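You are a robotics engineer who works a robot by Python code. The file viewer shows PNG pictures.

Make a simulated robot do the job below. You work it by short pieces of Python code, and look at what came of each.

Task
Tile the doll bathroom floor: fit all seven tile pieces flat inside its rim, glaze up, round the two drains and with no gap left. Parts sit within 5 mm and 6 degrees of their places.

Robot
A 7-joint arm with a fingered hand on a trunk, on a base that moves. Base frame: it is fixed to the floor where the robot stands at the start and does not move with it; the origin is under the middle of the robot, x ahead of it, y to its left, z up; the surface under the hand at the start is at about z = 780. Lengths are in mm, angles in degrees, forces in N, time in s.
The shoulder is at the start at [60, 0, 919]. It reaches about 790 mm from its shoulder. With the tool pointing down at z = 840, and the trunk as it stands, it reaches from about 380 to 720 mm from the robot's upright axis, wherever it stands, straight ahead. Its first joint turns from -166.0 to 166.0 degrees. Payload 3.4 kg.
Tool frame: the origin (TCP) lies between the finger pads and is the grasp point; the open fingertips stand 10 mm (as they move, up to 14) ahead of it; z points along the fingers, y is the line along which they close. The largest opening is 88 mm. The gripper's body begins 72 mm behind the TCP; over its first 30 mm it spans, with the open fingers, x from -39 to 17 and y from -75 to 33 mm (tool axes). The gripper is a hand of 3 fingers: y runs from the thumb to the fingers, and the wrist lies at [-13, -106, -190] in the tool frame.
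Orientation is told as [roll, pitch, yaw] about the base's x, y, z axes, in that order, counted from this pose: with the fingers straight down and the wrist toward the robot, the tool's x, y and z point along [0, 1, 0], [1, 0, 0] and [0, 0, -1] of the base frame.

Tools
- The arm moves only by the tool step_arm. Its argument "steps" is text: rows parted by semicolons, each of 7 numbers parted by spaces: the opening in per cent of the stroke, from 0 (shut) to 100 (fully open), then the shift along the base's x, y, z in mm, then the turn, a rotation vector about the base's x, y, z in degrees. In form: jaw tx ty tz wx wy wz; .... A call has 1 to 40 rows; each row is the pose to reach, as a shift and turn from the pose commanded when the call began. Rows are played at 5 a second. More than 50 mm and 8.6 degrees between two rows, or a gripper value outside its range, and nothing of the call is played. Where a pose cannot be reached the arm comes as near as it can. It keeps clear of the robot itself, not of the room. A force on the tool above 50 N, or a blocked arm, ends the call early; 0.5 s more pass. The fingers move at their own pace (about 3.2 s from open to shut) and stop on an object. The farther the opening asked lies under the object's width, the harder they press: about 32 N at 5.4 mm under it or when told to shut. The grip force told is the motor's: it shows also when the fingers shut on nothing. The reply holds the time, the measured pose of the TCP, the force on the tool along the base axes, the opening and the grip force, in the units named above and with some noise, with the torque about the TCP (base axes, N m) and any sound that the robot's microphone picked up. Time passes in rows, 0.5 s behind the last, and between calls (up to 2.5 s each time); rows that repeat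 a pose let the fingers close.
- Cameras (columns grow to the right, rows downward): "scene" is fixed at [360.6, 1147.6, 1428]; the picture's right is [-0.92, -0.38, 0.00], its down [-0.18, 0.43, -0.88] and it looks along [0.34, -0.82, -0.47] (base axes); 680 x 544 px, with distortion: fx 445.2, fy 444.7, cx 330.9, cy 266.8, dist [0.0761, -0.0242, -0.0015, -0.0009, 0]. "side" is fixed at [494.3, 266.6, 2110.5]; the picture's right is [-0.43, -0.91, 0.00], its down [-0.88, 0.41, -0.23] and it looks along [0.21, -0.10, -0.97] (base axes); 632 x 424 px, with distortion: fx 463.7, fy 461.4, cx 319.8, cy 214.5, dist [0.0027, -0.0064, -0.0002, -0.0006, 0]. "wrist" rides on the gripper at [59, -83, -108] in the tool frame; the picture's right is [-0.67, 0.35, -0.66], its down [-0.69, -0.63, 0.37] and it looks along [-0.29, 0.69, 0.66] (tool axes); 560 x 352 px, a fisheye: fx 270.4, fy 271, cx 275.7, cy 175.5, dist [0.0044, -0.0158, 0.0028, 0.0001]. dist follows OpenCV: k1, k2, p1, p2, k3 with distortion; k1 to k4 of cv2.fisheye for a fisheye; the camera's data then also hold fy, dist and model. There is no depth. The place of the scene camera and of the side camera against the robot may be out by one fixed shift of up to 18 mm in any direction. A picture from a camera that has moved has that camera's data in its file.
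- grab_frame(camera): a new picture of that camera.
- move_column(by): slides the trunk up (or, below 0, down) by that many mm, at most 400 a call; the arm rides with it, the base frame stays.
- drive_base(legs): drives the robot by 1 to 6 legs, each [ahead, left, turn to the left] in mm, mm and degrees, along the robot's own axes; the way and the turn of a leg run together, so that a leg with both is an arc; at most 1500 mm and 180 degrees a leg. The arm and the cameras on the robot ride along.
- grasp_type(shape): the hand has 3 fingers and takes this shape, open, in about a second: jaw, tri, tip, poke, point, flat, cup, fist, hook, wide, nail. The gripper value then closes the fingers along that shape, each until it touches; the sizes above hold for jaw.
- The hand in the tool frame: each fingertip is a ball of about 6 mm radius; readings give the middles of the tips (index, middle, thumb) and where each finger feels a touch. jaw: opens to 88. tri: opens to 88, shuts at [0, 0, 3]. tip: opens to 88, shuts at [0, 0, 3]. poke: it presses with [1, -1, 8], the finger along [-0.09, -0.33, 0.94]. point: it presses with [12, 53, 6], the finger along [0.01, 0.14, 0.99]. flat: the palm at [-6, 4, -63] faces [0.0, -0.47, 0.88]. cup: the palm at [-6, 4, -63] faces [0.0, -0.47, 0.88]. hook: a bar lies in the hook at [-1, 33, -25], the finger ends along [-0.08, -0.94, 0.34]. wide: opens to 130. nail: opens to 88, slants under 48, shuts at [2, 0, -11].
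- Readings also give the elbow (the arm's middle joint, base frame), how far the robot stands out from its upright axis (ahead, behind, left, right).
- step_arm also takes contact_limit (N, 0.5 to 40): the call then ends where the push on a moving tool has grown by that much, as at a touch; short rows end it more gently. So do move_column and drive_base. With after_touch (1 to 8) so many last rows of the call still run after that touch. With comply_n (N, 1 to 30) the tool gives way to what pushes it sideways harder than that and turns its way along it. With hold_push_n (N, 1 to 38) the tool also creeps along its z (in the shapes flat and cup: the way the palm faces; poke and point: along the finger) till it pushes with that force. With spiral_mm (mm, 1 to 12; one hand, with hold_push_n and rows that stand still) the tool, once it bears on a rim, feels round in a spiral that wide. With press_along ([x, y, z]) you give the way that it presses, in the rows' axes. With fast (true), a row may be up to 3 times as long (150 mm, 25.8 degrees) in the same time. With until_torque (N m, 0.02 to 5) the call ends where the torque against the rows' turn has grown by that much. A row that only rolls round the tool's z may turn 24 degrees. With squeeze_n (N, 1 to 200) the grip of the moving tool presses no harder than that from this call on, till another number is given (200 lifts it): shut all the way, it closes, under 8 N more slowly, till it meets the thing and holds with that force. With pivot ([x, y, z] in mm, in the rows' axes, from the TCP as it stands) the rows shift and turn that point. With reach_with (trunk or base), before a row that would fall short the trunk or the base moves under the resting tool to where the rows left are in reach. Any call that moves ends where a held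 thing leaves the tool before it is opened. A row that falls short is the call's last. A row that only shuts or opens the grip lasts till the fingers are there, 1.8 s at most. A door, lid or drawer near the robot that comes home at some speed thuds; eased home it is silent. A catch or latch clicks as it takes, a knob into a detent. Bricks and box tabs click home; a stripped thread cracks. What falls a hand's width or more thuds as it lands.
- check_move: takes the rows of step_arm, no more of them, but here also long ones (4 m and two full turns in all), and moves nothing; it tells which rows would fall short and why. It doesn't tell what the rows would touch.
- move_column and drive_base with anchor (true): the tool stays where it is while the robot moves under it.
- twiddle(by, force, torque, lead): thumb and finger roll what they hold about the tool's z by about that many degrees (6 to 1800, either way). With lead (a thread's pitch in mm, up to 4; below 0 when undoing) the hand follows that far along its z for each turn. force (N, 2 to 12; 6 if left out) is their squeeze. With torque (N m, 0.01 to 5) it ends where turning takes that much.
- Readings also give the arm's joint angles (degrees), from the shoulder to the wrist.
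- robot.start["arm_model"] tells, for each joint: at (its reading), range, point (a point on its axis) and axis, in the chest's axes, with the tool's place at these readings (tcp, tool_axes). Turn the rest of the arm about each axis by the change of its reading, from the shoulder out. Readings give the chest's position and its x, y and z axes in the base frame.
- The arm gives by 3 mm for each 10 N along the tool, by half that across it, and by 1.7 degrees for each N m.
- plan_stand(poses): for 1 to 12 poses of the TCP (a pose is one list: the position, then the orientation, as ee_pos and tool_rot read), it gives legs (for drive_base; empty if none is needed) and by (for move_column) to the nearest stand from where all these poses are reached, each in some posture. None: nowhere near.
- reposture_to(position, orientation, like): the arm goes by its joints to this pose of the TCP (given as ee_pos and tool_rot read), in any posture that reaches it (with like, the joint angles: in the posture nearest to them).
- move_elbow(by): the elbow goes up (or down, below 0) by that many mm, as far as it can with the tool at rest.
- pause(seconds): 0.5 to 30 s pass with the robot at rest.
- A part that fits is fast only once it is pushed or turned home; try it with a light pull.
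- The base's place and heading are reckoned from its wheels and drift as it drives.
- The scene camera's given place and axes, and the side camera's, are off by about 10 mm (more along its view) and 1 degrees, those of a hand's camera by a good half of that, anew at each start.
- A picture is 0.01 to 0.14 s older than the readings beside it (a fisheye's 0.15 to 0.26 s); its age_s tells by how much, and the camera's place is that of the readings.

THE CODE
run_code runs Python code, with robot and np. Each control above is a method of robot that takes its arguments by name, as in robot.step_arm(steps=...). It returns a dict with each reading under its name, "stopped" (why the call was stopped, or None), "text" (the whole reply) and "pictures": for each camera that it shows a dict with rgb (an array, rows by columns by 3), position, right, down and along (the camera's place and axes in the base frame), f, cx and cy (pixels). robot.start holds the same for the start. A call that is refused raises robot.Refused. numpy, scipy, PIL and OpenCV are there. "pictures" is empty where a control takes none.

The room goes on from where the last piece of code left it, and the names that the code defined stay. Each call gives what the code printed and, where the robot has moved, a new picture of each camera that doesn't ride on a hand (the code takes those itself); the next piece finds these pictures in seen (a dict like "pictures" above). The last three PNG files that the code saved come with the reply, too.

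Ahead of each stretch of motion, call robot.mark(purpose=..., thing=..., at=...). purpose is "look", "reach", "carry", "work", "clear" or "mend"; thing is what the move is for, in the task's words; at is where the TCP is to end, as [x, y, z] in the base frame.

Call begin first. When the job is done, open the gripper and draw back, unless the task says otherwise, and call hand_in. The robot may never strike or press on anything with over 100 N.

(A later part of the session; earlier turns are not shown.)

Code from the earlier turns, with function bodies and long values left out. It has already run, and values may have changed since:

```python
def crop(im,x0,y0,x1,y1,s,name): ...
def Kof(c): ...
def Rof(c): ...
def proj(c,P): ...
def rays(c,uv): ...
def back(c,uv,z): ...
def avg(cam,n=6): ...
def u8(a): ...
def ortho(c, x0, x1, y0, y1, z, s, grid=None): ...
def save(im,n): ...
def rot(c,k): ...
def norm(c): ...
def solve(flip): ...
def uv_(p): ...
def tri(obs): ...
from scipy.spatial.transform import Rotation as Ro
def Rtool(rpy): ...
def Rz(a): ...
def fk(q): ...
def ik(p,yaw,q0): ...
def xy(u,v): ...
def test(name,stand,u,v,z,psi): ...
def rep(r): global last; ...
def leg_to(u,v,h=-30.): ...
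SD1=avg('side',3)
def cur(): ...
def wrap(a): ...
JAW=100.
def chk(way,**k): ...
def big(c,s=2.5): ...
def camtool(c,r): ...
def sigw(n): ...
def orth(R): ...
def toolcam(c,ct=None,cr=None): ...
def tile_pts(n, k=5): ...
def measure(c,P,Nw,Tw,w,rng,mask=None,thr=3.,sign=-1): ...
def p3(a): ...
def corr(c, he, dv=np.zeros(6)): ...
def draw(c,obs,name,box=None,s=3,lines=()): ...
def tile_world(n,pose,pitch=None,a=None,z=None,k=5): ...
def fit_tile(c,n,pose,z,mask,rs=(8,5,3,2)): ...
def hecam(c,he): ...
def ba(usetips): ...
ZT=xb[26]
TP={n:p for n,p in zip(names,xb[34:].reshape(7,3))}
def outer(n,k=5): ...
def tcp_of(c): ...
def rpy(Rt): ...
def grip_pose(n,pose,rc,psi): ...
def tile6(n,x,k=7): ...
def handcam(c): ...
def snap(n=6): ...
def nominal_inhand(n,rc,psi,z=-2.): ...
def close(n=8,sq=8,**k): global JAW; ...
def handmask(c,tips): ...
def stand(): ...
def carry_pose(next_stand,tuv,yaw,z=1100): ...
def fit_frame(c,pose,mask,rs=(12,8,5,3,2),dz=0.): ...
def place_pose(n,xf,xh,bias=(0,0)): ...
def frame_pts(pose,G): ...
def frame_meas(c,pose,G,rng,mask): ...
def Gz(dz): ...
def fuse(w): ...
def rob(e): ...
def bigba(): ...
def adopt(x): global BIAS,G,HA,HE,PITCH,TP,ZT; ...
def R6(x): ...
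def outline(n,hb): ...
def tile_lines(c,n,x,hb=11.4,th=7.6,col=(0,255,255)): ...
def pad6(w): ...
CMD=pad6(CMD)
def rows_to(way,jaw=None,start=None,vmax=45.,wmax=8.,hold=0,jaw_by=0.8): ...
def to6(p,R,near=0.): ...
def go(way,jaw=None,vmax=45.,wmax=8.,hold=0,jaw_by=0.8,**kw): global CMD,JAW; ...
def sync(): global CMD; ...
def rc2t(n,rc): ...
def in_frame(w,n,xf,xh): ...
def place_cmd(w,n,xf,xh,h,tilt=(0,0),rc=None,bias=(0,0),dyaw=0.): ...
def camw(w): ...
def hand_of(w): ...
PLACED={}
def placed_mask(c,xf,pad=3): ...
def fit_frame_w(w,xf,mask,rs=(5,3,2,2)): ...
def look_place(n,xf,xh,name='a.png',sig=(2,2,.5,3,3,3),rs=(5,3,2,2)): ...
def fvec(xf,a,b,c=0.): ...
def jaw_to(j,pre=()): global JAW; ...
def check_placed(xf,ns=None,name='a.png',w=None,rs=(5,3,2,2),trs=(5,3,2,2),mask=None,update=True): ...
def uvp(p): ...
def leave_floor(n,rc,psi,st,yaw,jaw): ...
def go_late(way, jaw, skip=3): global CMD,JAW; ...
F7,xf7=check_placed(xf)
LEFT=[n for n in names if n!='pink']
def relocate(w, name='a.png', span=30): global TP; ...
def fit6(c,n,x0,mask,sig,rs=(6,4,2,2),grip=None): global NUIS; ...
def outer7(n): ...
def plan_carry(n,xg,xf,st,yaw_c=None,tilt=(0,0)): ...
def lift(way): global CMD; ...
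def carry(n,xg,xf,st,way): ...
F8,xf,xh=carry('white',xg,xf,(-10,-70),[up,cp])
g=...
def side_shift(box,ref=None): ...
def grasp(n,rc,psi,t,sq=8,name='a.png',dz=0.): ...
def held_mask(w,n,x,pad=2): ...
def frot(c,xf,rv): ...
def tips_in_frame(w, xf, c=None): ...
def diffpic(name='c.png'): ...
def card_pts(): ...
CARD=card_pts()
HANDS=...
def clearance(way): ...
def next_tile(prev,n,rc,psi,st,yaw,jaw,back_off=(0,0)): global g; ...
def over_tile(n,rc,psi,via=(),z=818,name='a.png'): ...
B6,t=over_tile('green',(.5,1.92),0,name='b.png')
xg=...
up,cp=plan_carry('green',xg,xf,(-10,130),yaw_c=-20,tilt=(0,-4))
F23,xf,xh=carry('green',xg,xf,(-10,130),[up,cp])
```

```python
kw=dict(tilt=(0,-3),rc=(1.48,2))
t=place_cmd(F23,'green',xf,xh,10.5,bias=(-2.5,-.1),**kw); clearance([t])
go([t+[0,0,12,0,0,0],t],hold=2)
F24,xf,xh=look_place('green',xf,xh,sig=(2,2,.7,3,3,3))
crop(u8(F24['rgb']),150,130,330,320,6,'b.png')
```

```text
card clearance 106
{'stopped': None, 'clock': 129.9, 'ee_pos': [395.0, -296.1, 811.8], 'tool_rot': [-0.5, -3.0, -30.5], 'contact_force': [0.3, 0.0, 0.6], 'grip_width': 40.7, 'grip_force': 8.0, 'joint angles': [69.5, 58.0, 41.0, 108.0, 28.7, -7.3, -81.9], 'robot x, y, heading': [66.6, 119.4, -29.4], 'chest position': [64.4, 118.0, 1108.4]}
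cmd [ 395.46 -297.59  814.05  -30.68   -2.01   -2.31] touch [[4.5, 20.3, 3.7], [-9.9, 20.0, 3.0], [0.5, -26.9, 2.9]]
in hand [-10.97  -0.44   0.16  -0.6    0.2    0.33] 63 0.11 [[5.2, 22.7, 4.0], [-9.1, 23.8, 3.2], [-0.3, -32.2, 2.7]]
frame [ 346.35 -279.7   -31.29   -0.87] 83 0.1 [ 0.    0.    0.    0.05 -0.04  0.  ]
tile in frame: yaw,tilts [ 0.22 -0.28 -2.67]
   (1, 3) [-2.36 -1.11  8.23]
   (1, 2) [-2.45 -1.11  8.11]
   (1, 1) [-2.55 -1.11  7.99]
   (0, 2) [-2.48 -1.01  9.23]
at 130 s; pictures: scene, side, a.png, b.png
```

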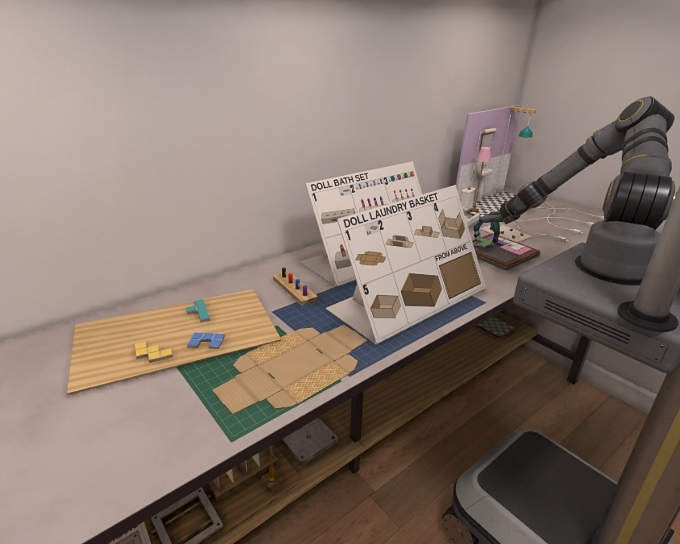

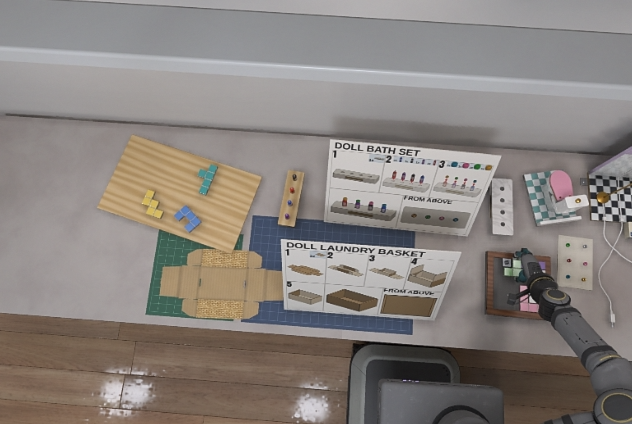

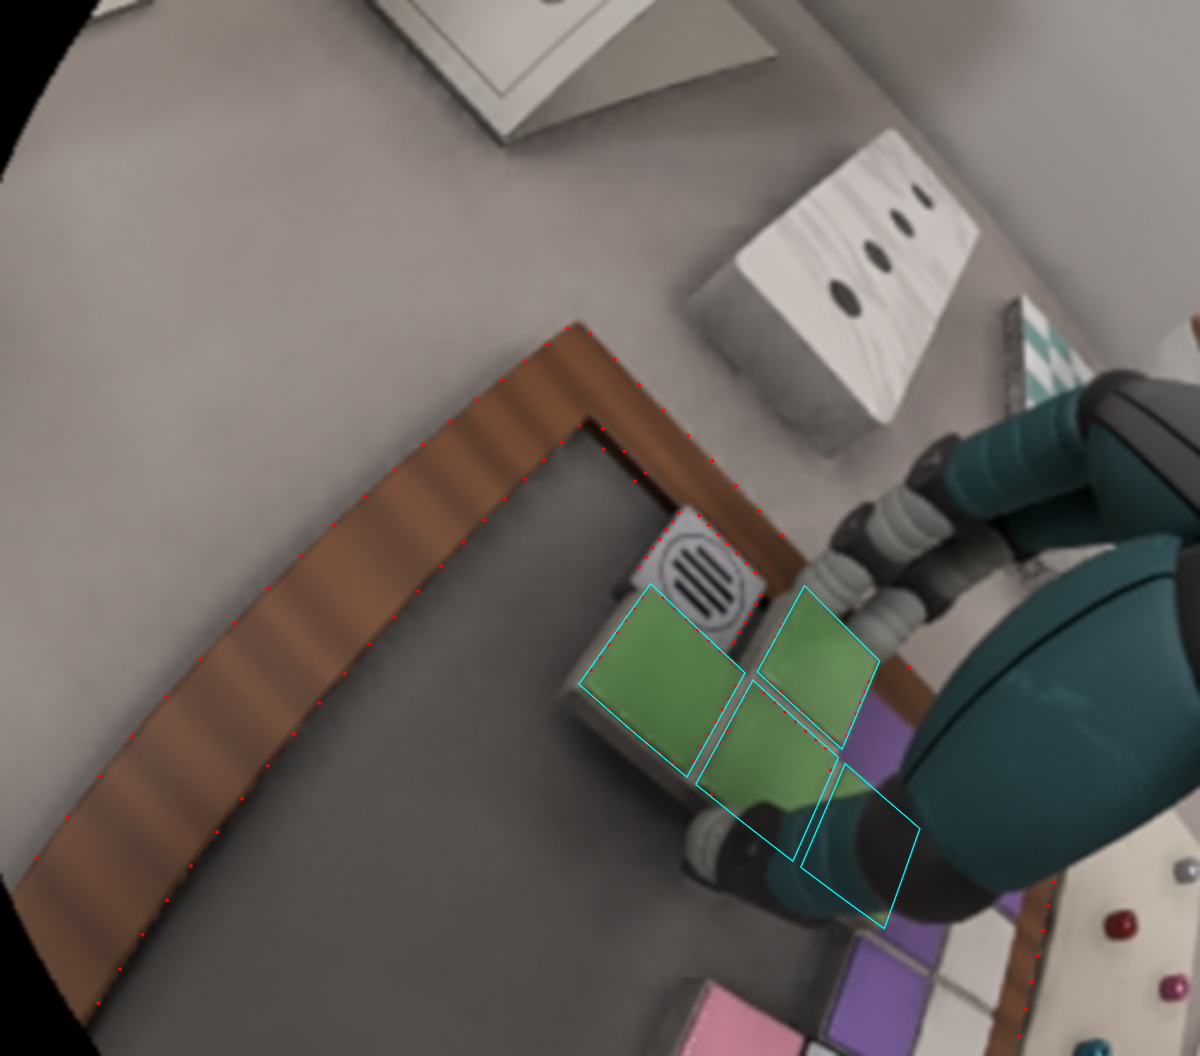

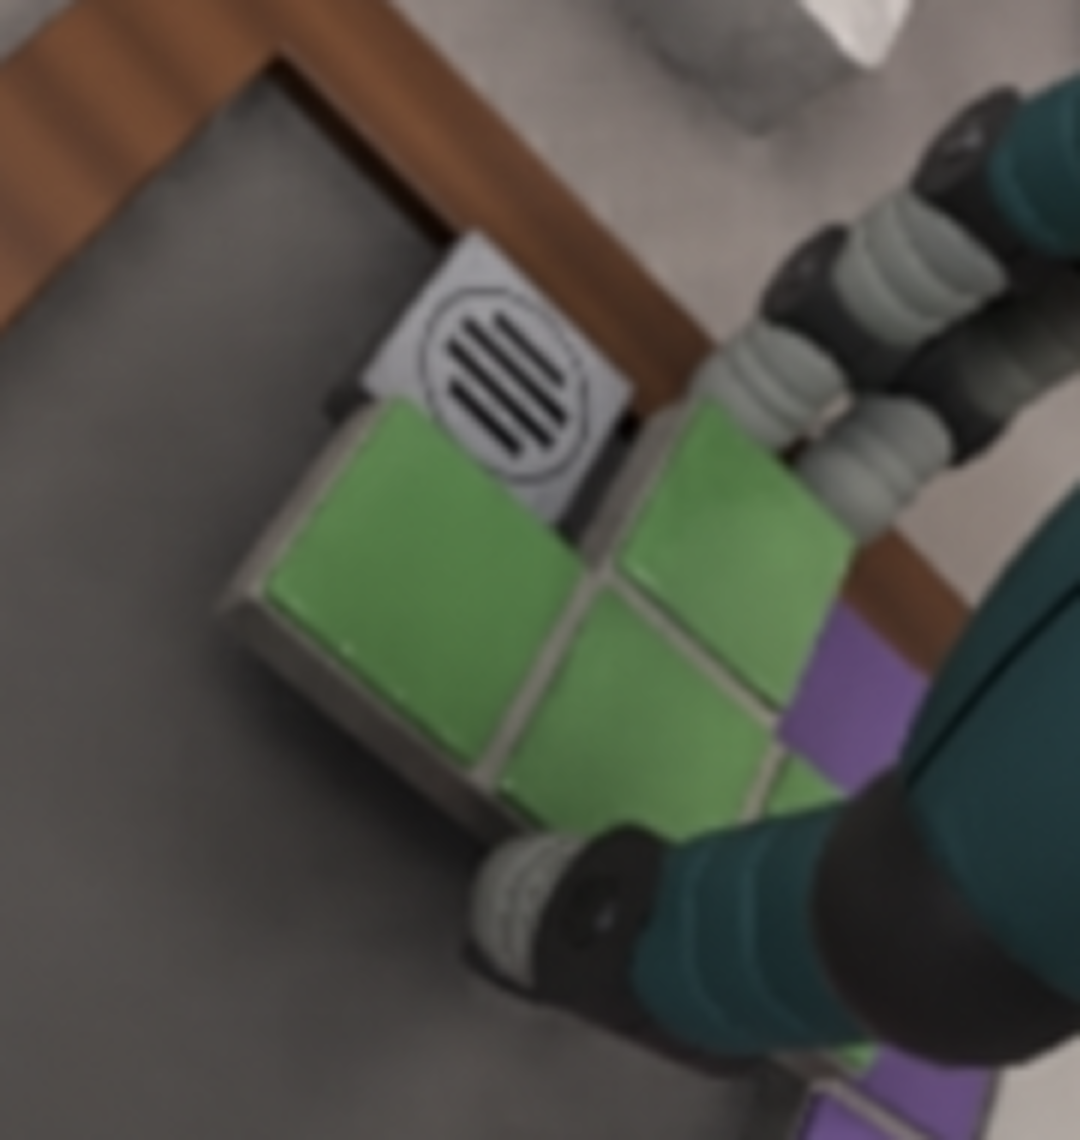

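```python
go([CMD+fvec(xf,0,.9,0),CMD+fvec(xf,0.3,.9,-3),CMD+fvec(xf,1.9,.9,-4.2)],vmax=1.5,hold=2)
F25,xf,xh=look_place('green',xf,xh,sig=(2,2,.7,3,3,3),rs=(3,2,2))
crop(u8(F25['rgb']),150,130,330,320,6,'b.png')
```

```text
{'stopped': None, 'clock': 131.6, 'ee_pos': [398.3, -296.8, 809.3], 'tool_rot': [-0.5, -3.0, -30.5], 'contact_force': [-0.5, -0.4, -1.1], 'grip_width': 40.5, 'grip_force': 7.7, 'joint angles': [68.9, 58.3, 40.7, 107.4, 28.7, -7.3, -81.8], 'robot x, y, heading': [66.6, 119.4, -29.4], 'chest position': [64.4, 118.0, 1108.4]}
cmd [ 397.55 -297.81  809.85  -30.68   -2.01   -2.31] touch [[5.2, 20.7, 3.6], [-9.8, 20.3, 3.3], [-1.7, -27.1, 2.0]]
in hand [-10.82  -0.76   0.01  -0.33  -0.07   0.55] 63 0.11 [[5.2, 22.7, 4.0], [-9.1, 23.8, 3.2], [-1.2, -31.3, 2.7]]
frame [ 347.28 -279.98  -31.21    1.04] 74 0.13 [ 0.    0.    0.    0.03 -0.02  0.  ]
tile in frame: yaw,tilts [ 0.45 -0.51 -2.4 ]
   (1, 3) [-0.09 -1.08  5.02]
   (1, 2) [-0.27 -1.09  4.8 ]
   (1, 1) [-0.46 -1.09  4.57]
   (0, 2) [-0.3  -0.89  5.81]
at 132 s; pictures: scene, side, a.png, b.png
```

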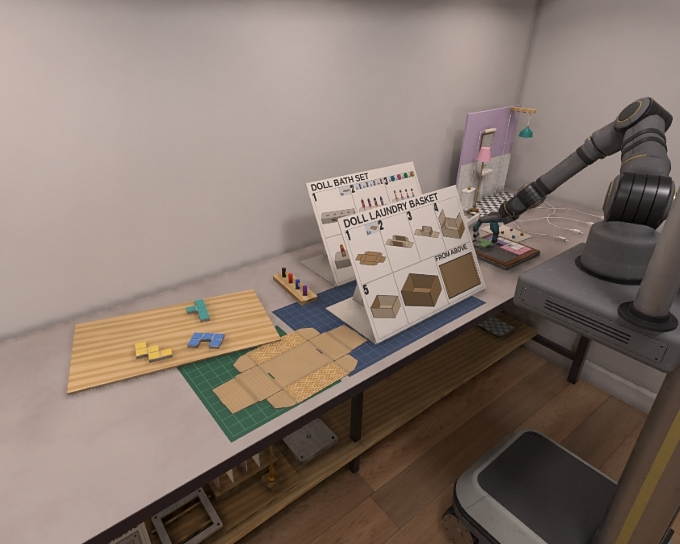

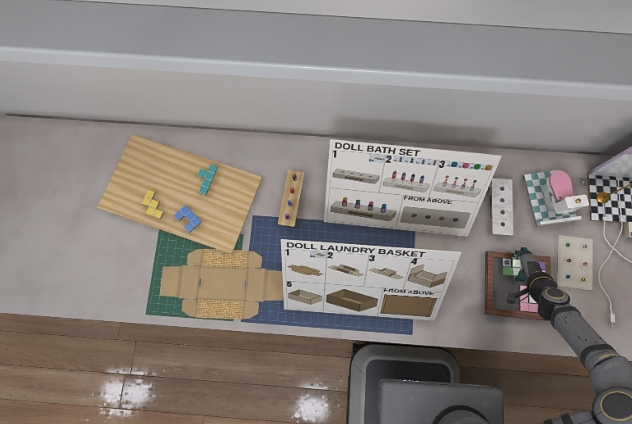

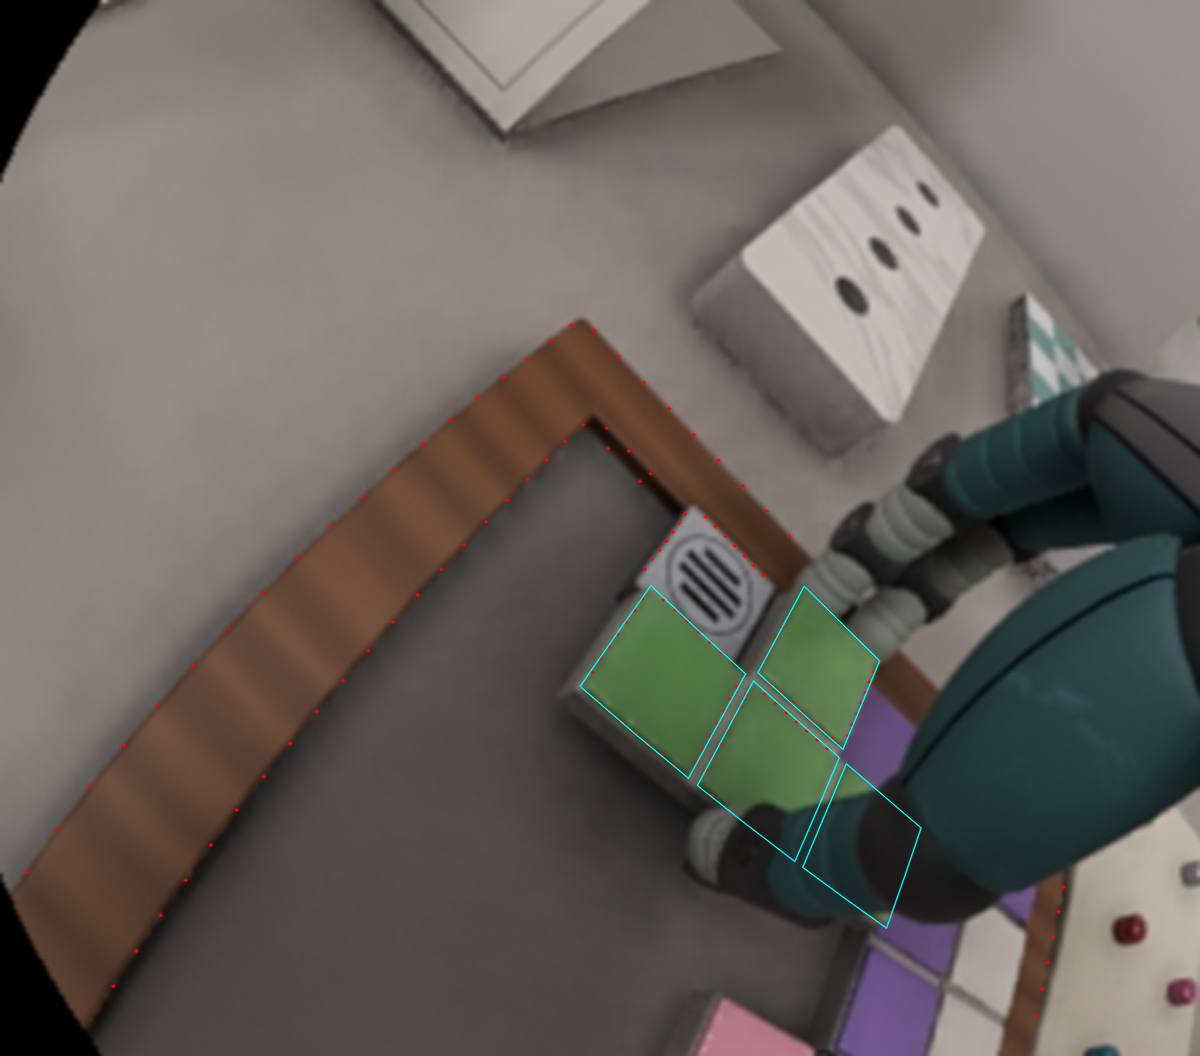

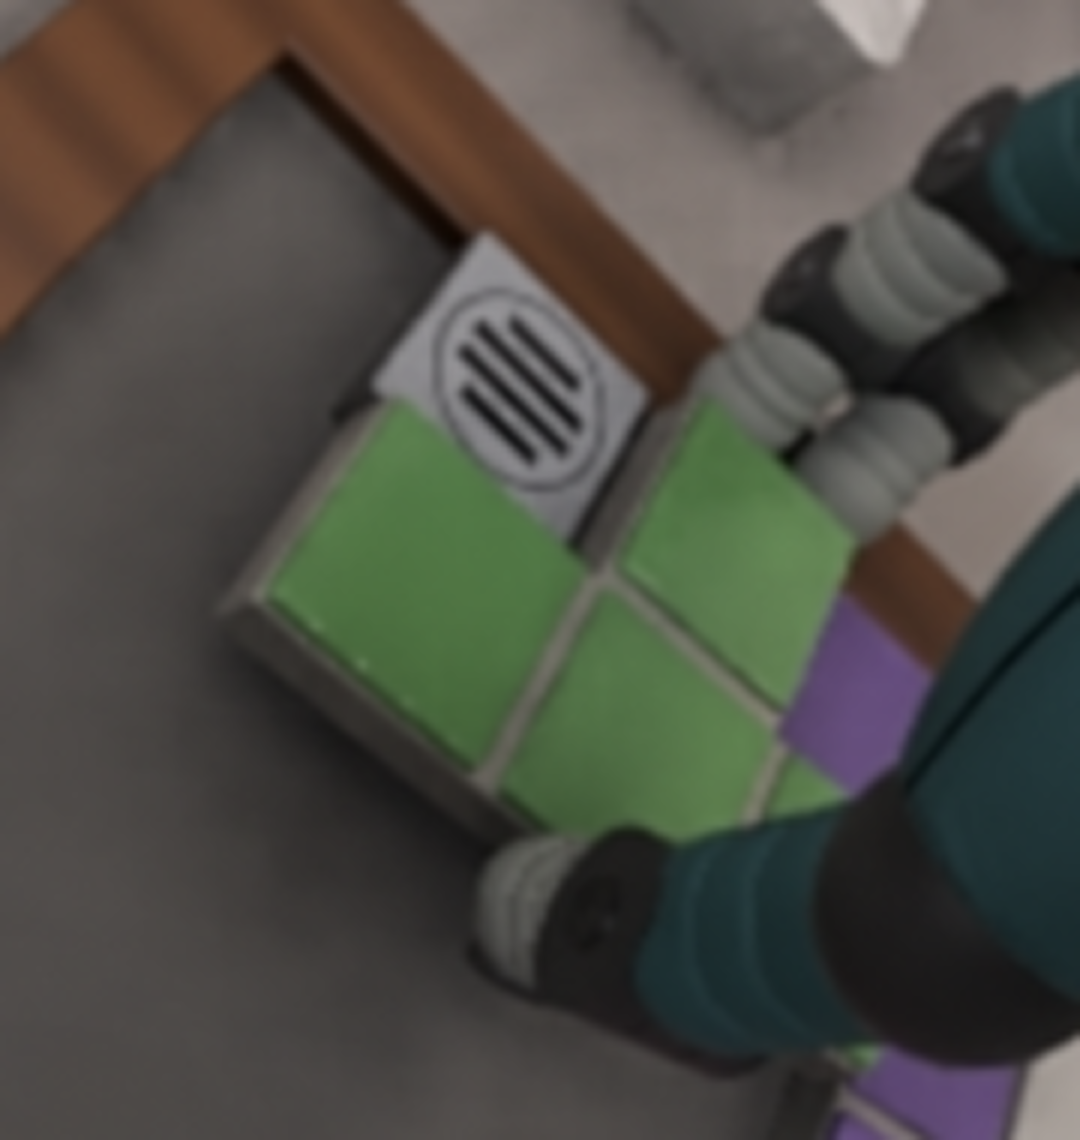

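```python
go([CMD+fvec(xf,-.1,.5,-1.8)],vmax=2.3)
robot.mark(purpose='clear',thing='green tile piece',at=[398,-297,843])
jaw_to(62,pre=(49,54))
PLACED['green']=np.zeros(3)
F26,xf=check_placed(xf,trs=(4,3,2,2),ns=['green','purple']); print(tips_in_frame(F26,xf))
crop(u8(F26['rgb']),150,130,330,320,6,'b.png')
```

```text
{'stopped': None, 'clock': 132.4, 'ee_pos': [398.5, -296.9, 808.8], 'tool_rot': [-0.5, -3.0, -30.5], 'contact_force': [-0.9, 0.3, -0.3], 'grip_width': 40.5, 'grip_force': 7.8, 'joint angles': [69.0, 58.7, 40.7, 107.3, 28.5, -7.5, -81.8], 'robot x, y, heading': [66.6, 119.4, -29.4], 'chest position': [64.4, 118.0, 1108.4]}
cmd [ 397.73 -297.33  808.05  -30.68   -2.01   -2.31] touch [[5.0, 19.5, 3.8], [-10.1, 19.8, 3.2], [0.5, -27.0, 2.6]]
{'stopped': None, 'clock': 133.6, 'ee_pos': [398.5, -296.9, 809.0], 'tool_rot': [-0.5, -3.0, -30.5], 'contact_force': [0.5, 0.3, -0.4], 'grip_width': 55.5, 'grip_force': 0.0, 'joint angles': [69.0, 58.6, 40.7, 107.3, 28.5, -7.4, -81.8], 'robot x, y, heading': [66.6, 119.4, -29.4], 'chest position': [64.4, 118.1, 1108.4]}
[[5.1, 33.2, 4.8], [-9.0, 33.8, 2.4], [0.2, -35.3, 1.7]] None
frame [ 348.05 -279.92  -31.25    1.1 ] 75 0.11
   green free [ 0.37 -1.06  6.98] yaw 0.91 tilt [ 0.47 -0.79] 74 0.1
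   green flat [ 0.25 -1.01  7.3 ] yaw 0.76 tilt [-0. -0.] 74 0.2
   purple free [-1.23  1.08  9.17] yaw 0.04 tilt [-0.49  1.25] 50 0.1
   purple flat [ 0.09 -0.71  7.3 ] yaw 1.45 tilt [-0.  0.] 48 0.31
[[84.5 18.2 10.5]
 [85.2  4.2 13. ]
 [16.  12.4 10.1]]
at 134 s; pictures: scene, side, a.png, b.png
```

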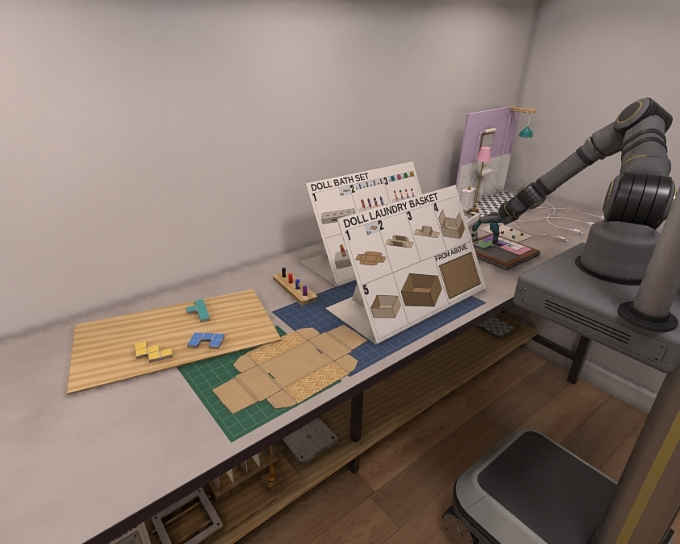

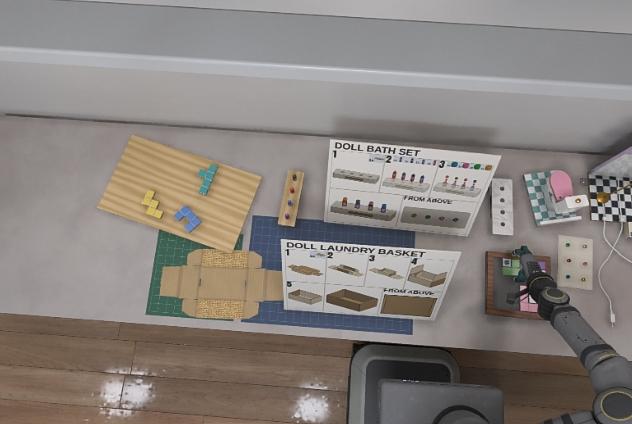

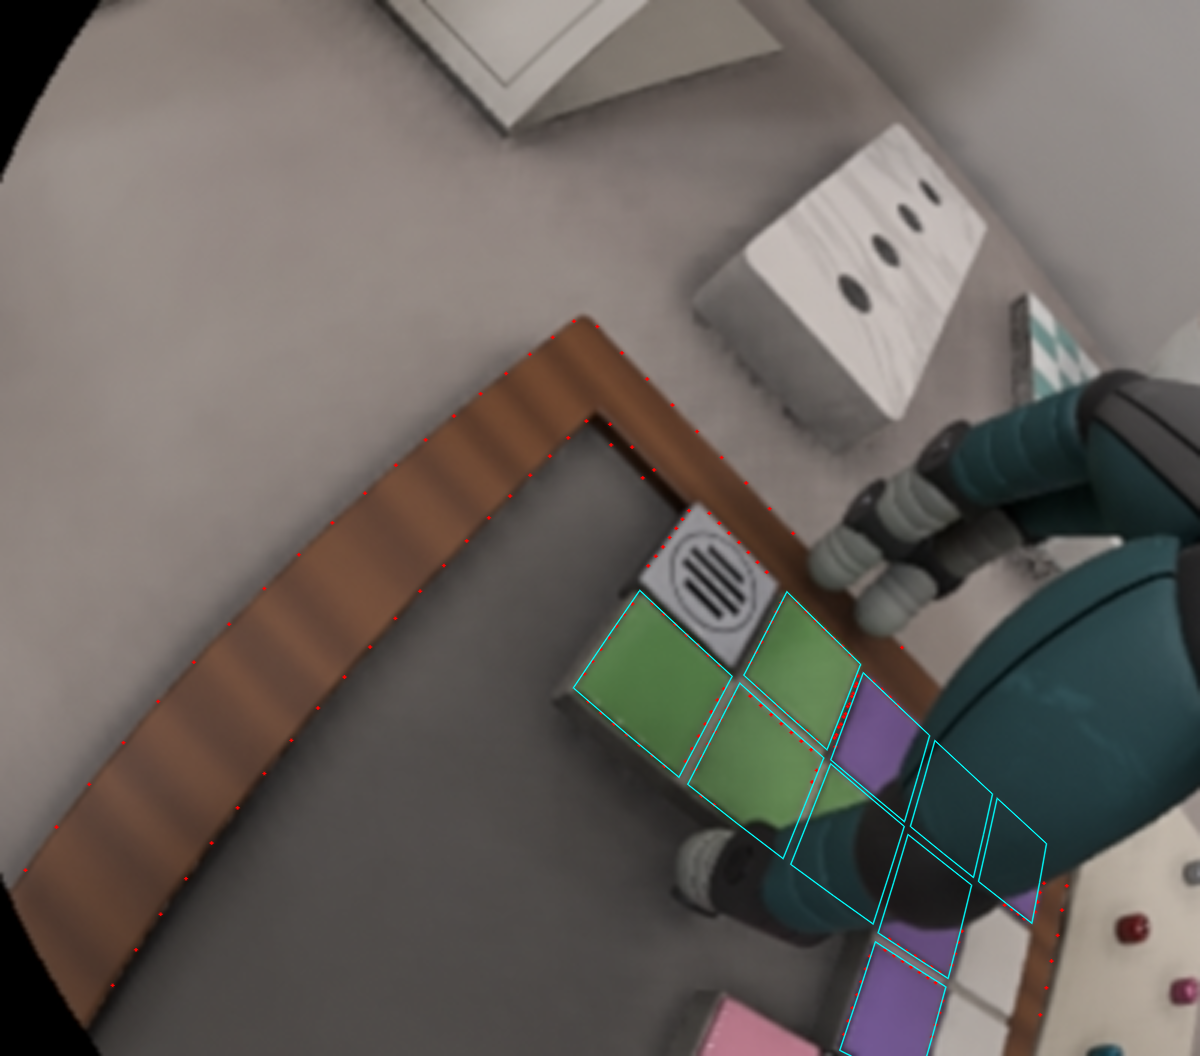

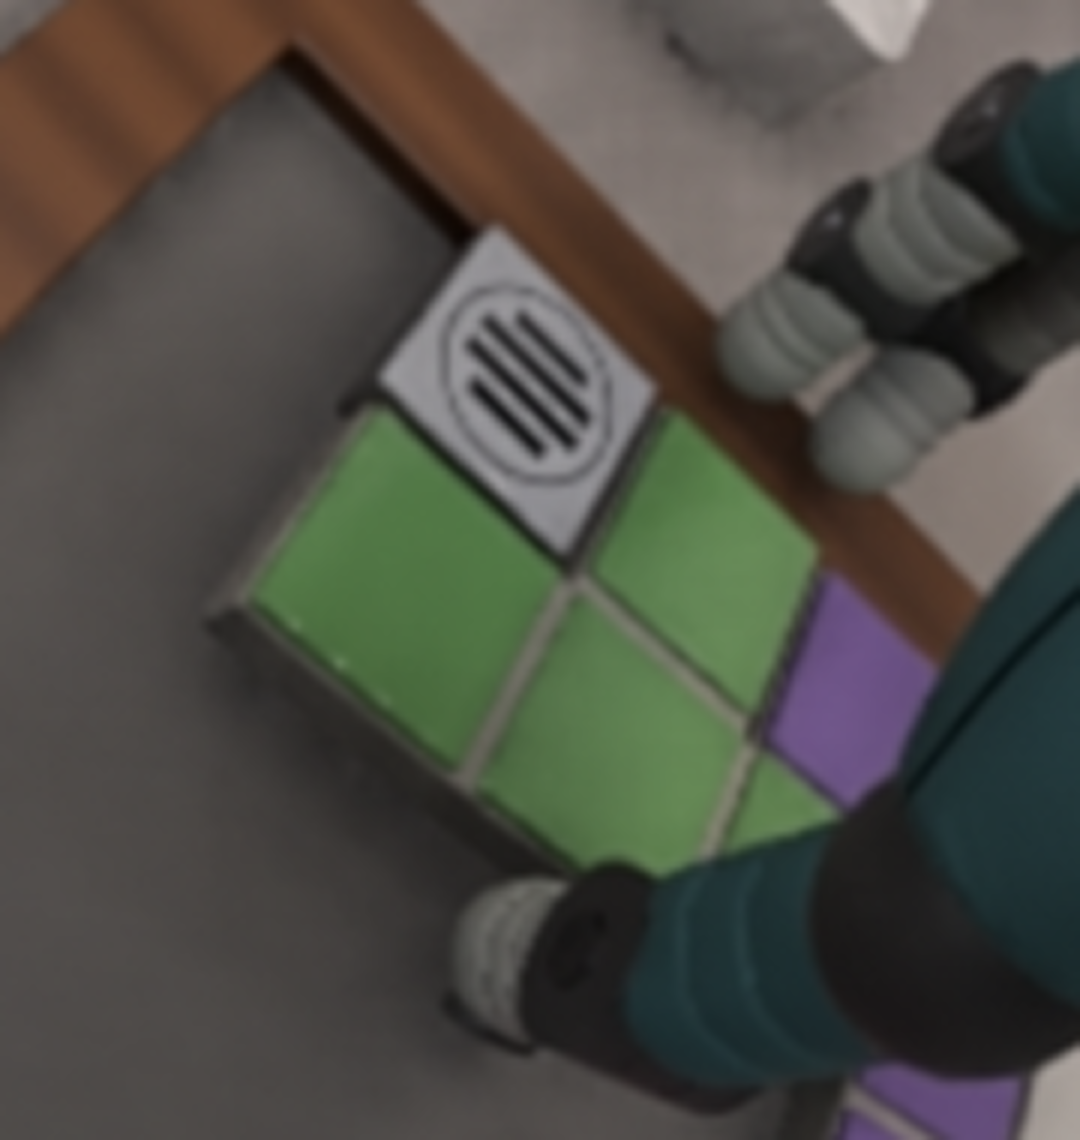

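```python
LEFT.remove('green'); PLACED['green']=np.array([.3,-1.,.8]); PLACED['purple']=np.array([-.05,-.65,1.1])
# card edge from stored pictures, in floor-frame coordinates
def infr(w,x):
    c=dict(camw(w)); R=Rz(x[2]); c['position']=R.T@(c['position']-[x[0],x[1],0]); c['right'],c['down'],c['along']=Rof(c)@R; return c
print('top corner',tri([(infr(F7,xf7),(423/3,256/3)),(infr(F23,F23['xf']),(104/3,99/3)),(infr(F8,F8['xf']),(964/3,253/3))]).round(),'foot',back(infr(F7,xf7),[(75/3,750/3)],782).round(),back(infr(F8,F8['xf']),[(526/3,315/3)],782).round())
next_tile('green','teal',(2.,.5),-90,(140,770),10,72,back_off=(0,0))
```

```text
top corner [  31.  232. 1048.] foot [[-118.  229.  782.]] [[-119.  237.  782.]]
grip [1029.5  383.8 -314.6] [700. 847.] carry [ 590.  -94. 1100.   10.] [558. 214.]
card clearance 108
{'stopped': None, 'clock': 136.1, 'ee_pos': [443.4, -253.0, 1100.4], 'tool_rot': [-0.3, -0.1, 9.9], 'contact_force': [0.0, 0.4, 0.7], 'grip_width': 64.0, 'grip_force': 0.1, 'joint angles': [57.3, 24.4, 36.6, 84.7, 21.8, 59.9, -73.4], 'robot x, y, heading': [66.6, 119.4, -29.4], 'chest position': [64.5, 118.2, 1108.4]}
{'stopped': None, 'clock': 139.8, 'ee_pos': [875.3, 217.2, 1101.0], 'tool_rot': [-0.2, -0.3, 9.6], 'contact_force': [0.9, -0.2, -0.8], 'grip_width': 64.0, 'grip_force': 0.2, 'joint angles': [57.4, 24.4, 36.5, 84.7, 21.9, 59.8, -73.4], 'robot x, y, heading': [498.7, 593.2, -29.9], 'chest position': [498.8, 591.1, 1108.5]}
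coarse [ 68.1   9.    0.    1.  180. ]
teal [ 4.6 -2.6 -0.4] 100 0.12
yellow [ 5.7 -1.3 -0.3] 100 0.28
blue [ 4.6 -1.9 -0.1] 100 0.24
[1034.09193496  381.45564562   45.12108171]
11 rows: every row is in reach
fingertips at the last pose, as now bent (base frame): [[1057.0, 412.0, 792.0], [1067.0, 403.0, 793.0], [1007.0, 356.0, 793.0]]
card clearance 124
at 140 s; pictures: scene, side, b.png, a.png
```

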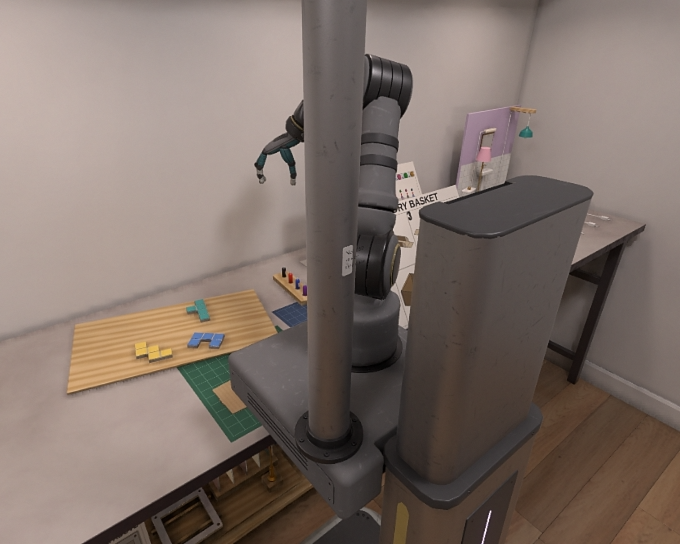

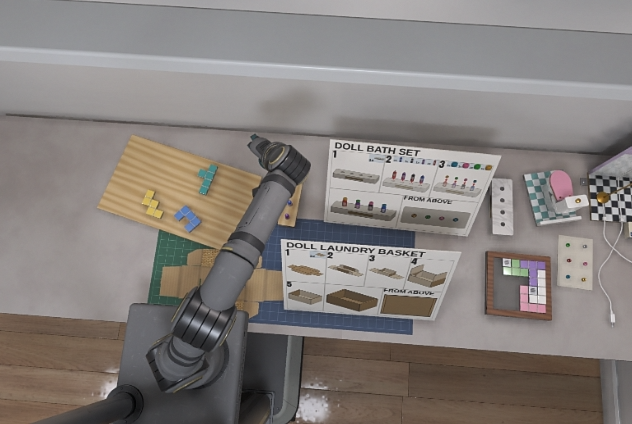

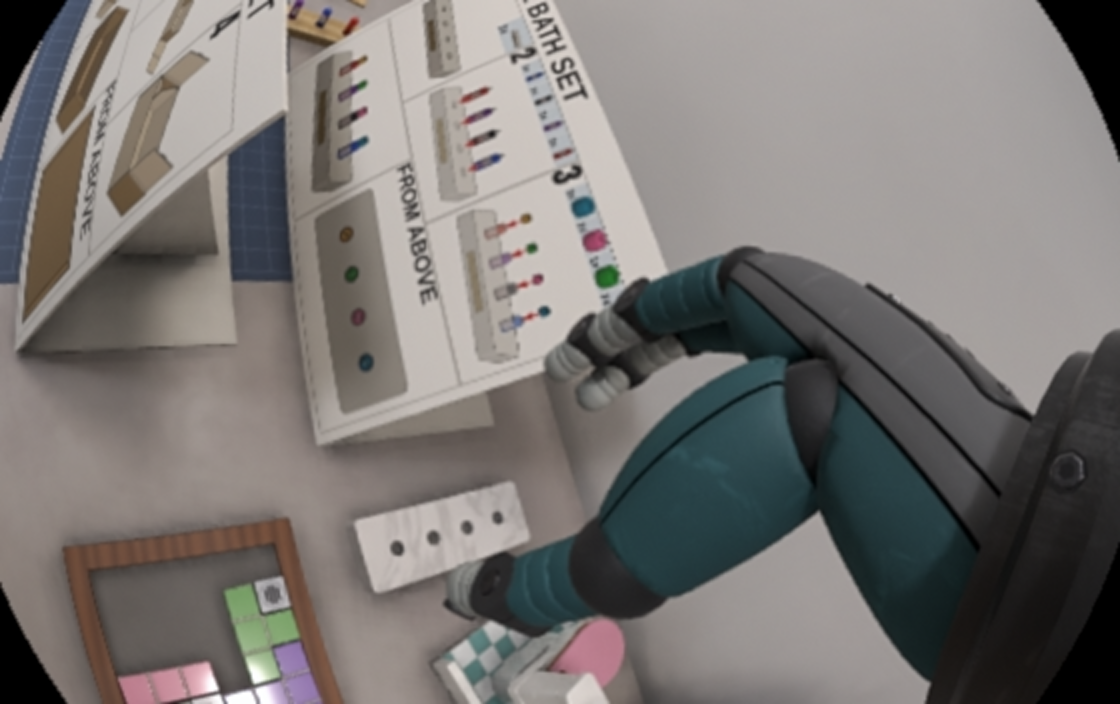

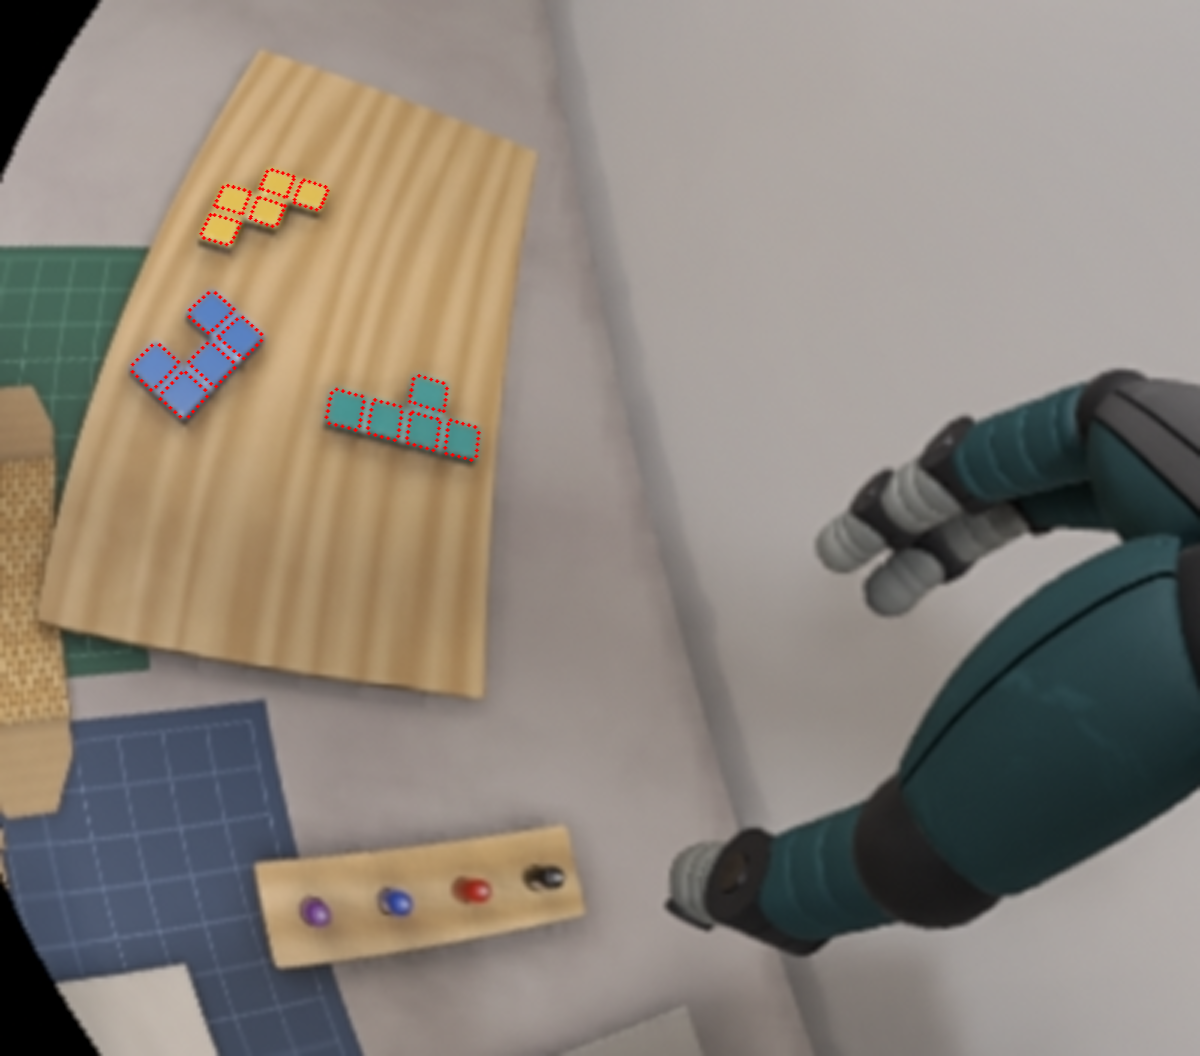

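```python
B7,t=over_tile('teal',(2.,.5),-90,via=[(985,340,1000,32)],name='b.png'); print(last['elbow'],uvp(last['elbow']))
if last['stopped'] is None and np.abs(t-CMD)[:2].max()<6 and B7['e']<.25:
    xg=grasp('teal',(2.,.5),-90,t)
```

```text
{'stopped': None, 'clock': 143.4, 'ee_pos': [1037.5, 384.0, 817.7], 'tool_rot': [-0.5, -0.1, 44.8], 'contact_force': [-0.7, 0.0, 0.3], 'grip_width': 64.0, 'grip_force': 0.1, 'joint angles': [24.3, 68.9, 35.6, 71.9, 6.3, 39.9, -90.4], 'robot x, y, heading': [498.5, 593.1, -29.9], 'chest position': [499.3, 591.3, 1108.5]}
cmd [1036.56  382.38  818.     45.12    0.      0.  ] touch None
tile [1022.9   382.34  796.84 -224.84    0.04    0.01] [ 0.76 -0.8  -0.12  0.04  0.04  0.01] 111 0.09
step [ -0.09  -2.56 -20.94   0.32   0.32   0.37]
[717.7, 368.6, 1175.0] [437.24642958 678.06696244]
{'stopped': None, 'clock': 145.0, 'ee_pos': [1037.8, 380.3, 796.3], 'tool_rot': [0.0, -0.3, 45.3], 'contact_force': [-0.3, 0.1, 0.5], 'grip_width': 64.0, 'grip_force': 0.1, 'joint angles': [23.7, 72.8, 35.2, 68.5, 5.9, 40.6, -92.0], 'robot x, y, heading': [498.5, 593.1, -29.9], 'chest position': [499.8, 591.2, 1108.8]}
cmd [1036.48  379.82  797.06   45.44    0.32    0.37] touch None
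before closing [ 0.93  0.13 -1.76 -0.16  0.11 -0.08] 111 0.1
NOT CLOSED
at 145 s; pictures: scene, side, b.png, a.png
```

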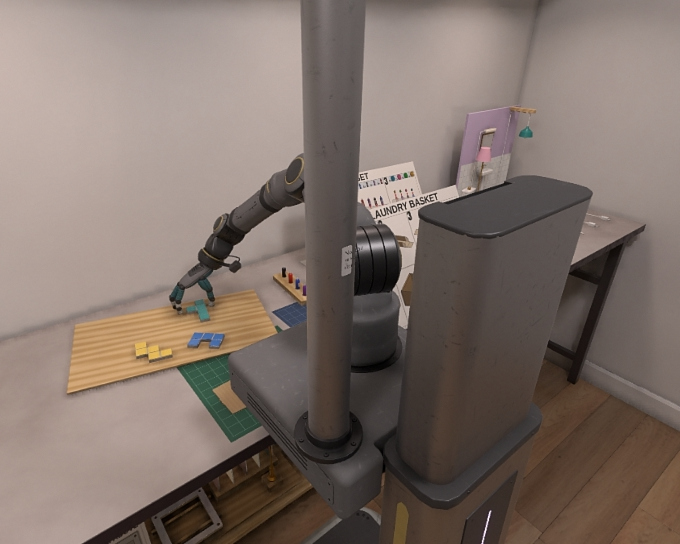

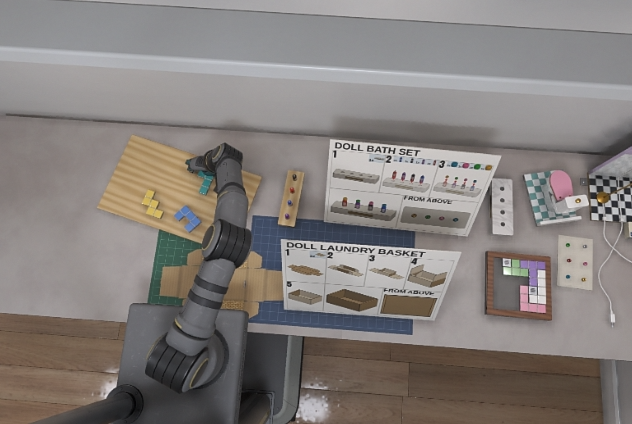

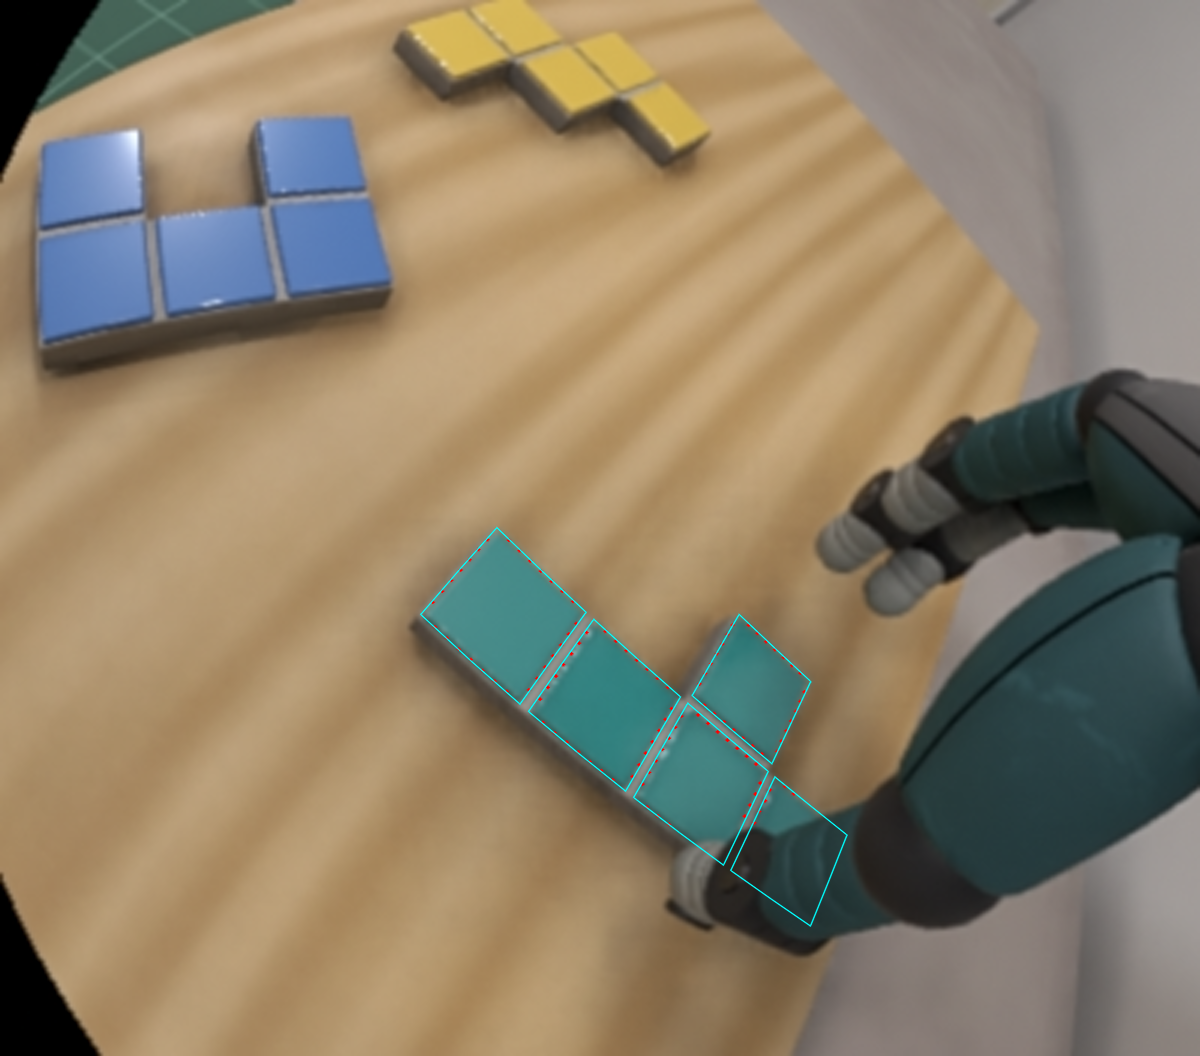

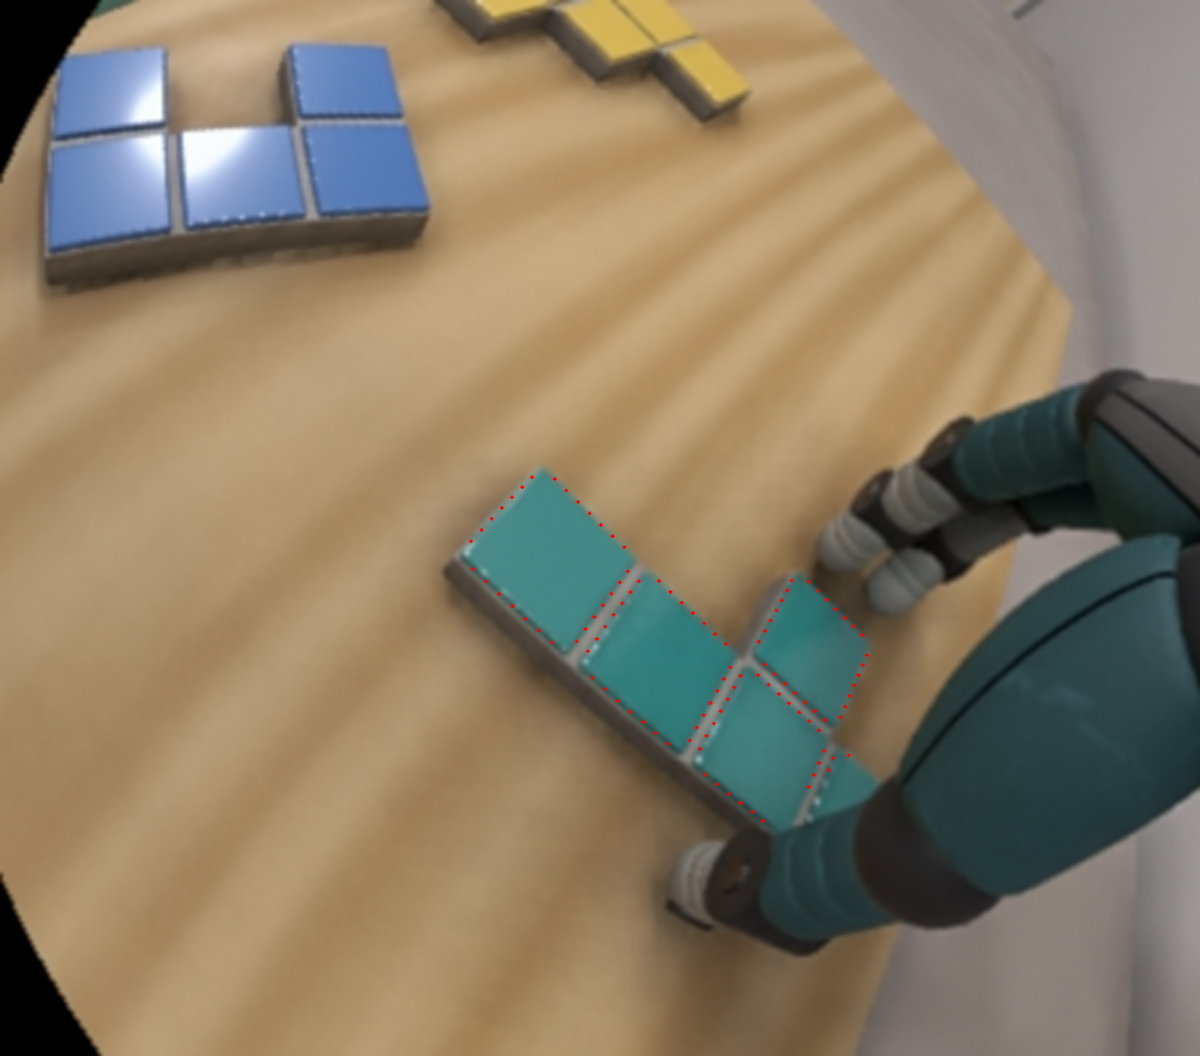

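```python
def close_down(dz,sq=8):
    global JAW
    r=rep(robot.step_arm(steps='0 0 0 %.2f 0 0 0; 0 0 0 %.2f 0 0 0'%(dz,dz) if dz==0 else '%.1f 0 0 %.2f 0 0 0; 0 0 0 %.2f 0 0 0; 0 0 0 %.2f 0 0 0'%(JAW,dz,dz,dz),squeeze_n=sq)); JAW=0.; CMD[2]+=dz; print(r['fingertips'],r.get('touch'))
close_down(-.5)
w=snap(); x0=nominal_inhand('teal',(2.,.5),-90,0.)+[-2.4,1.1,0,0,0,0]
xg,m,e,sd=fit6(handcam(w),'teal',x0,w['mask'],np.array([9,9,9,9,3,3])); print('held',xg.round(2),(xg-x0).round(2),len(m),round(e,2)); draw(w,m,'a.png',lines=tile_lines(handcam(w),'teal',xg,th=0))
up,cp=plan_carry('teal',xg,xf,(-20,40),yaw_c=-70,tilt=(3,3)); clearance([up,cp])
```

```text
{'stopped': None, 'clock': 147.1, 'ee_pos': [1035.8, 381.0, 796.2], 'tool_rot': [0.0, -0.3, 45.3], 'contact_force': [0.5, -0.4, 1.2], 'grip_width': 42.1, 'grip_force': 7.9, 'joint angles': [23.7, 72.9, 35.2, 68.6, 5.9, 40.5, -92.1], 'robot x, y, heading': [498.5, 593.0, -29.9], 'chest position': [499.8, 591.3, 1108.8]}
[[5.5, 25.8, 3.4], [-9.1, 27.6, 3.5], [0.0, -29.1, 3.3]] [[5.9, 22.7, 3.8], [-8.6, 23.0, 2.9], [-0.4, -25.2, 3.2]]
held [-9.16 10.58 -0.39 90.14  0.42 -0.33] [ 0.49 -0.18 -0.39  0.14  0.42 -0.33] 92 0.12
place [ 381.6 -246.  -121.4] [454. -22.] carry [ 877.  302. 1100.  -70.] [609. 701.]
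26 rows: every row is in reach
fingertips at the last pose, as now bent (base frame): [[868.0, 279.0, 799.0], [856.0, 285.0, 801.0], [893.0, 328.0, 803.0]]
card clearance 130
at 147 s; pictures: scene, side, a.png
```

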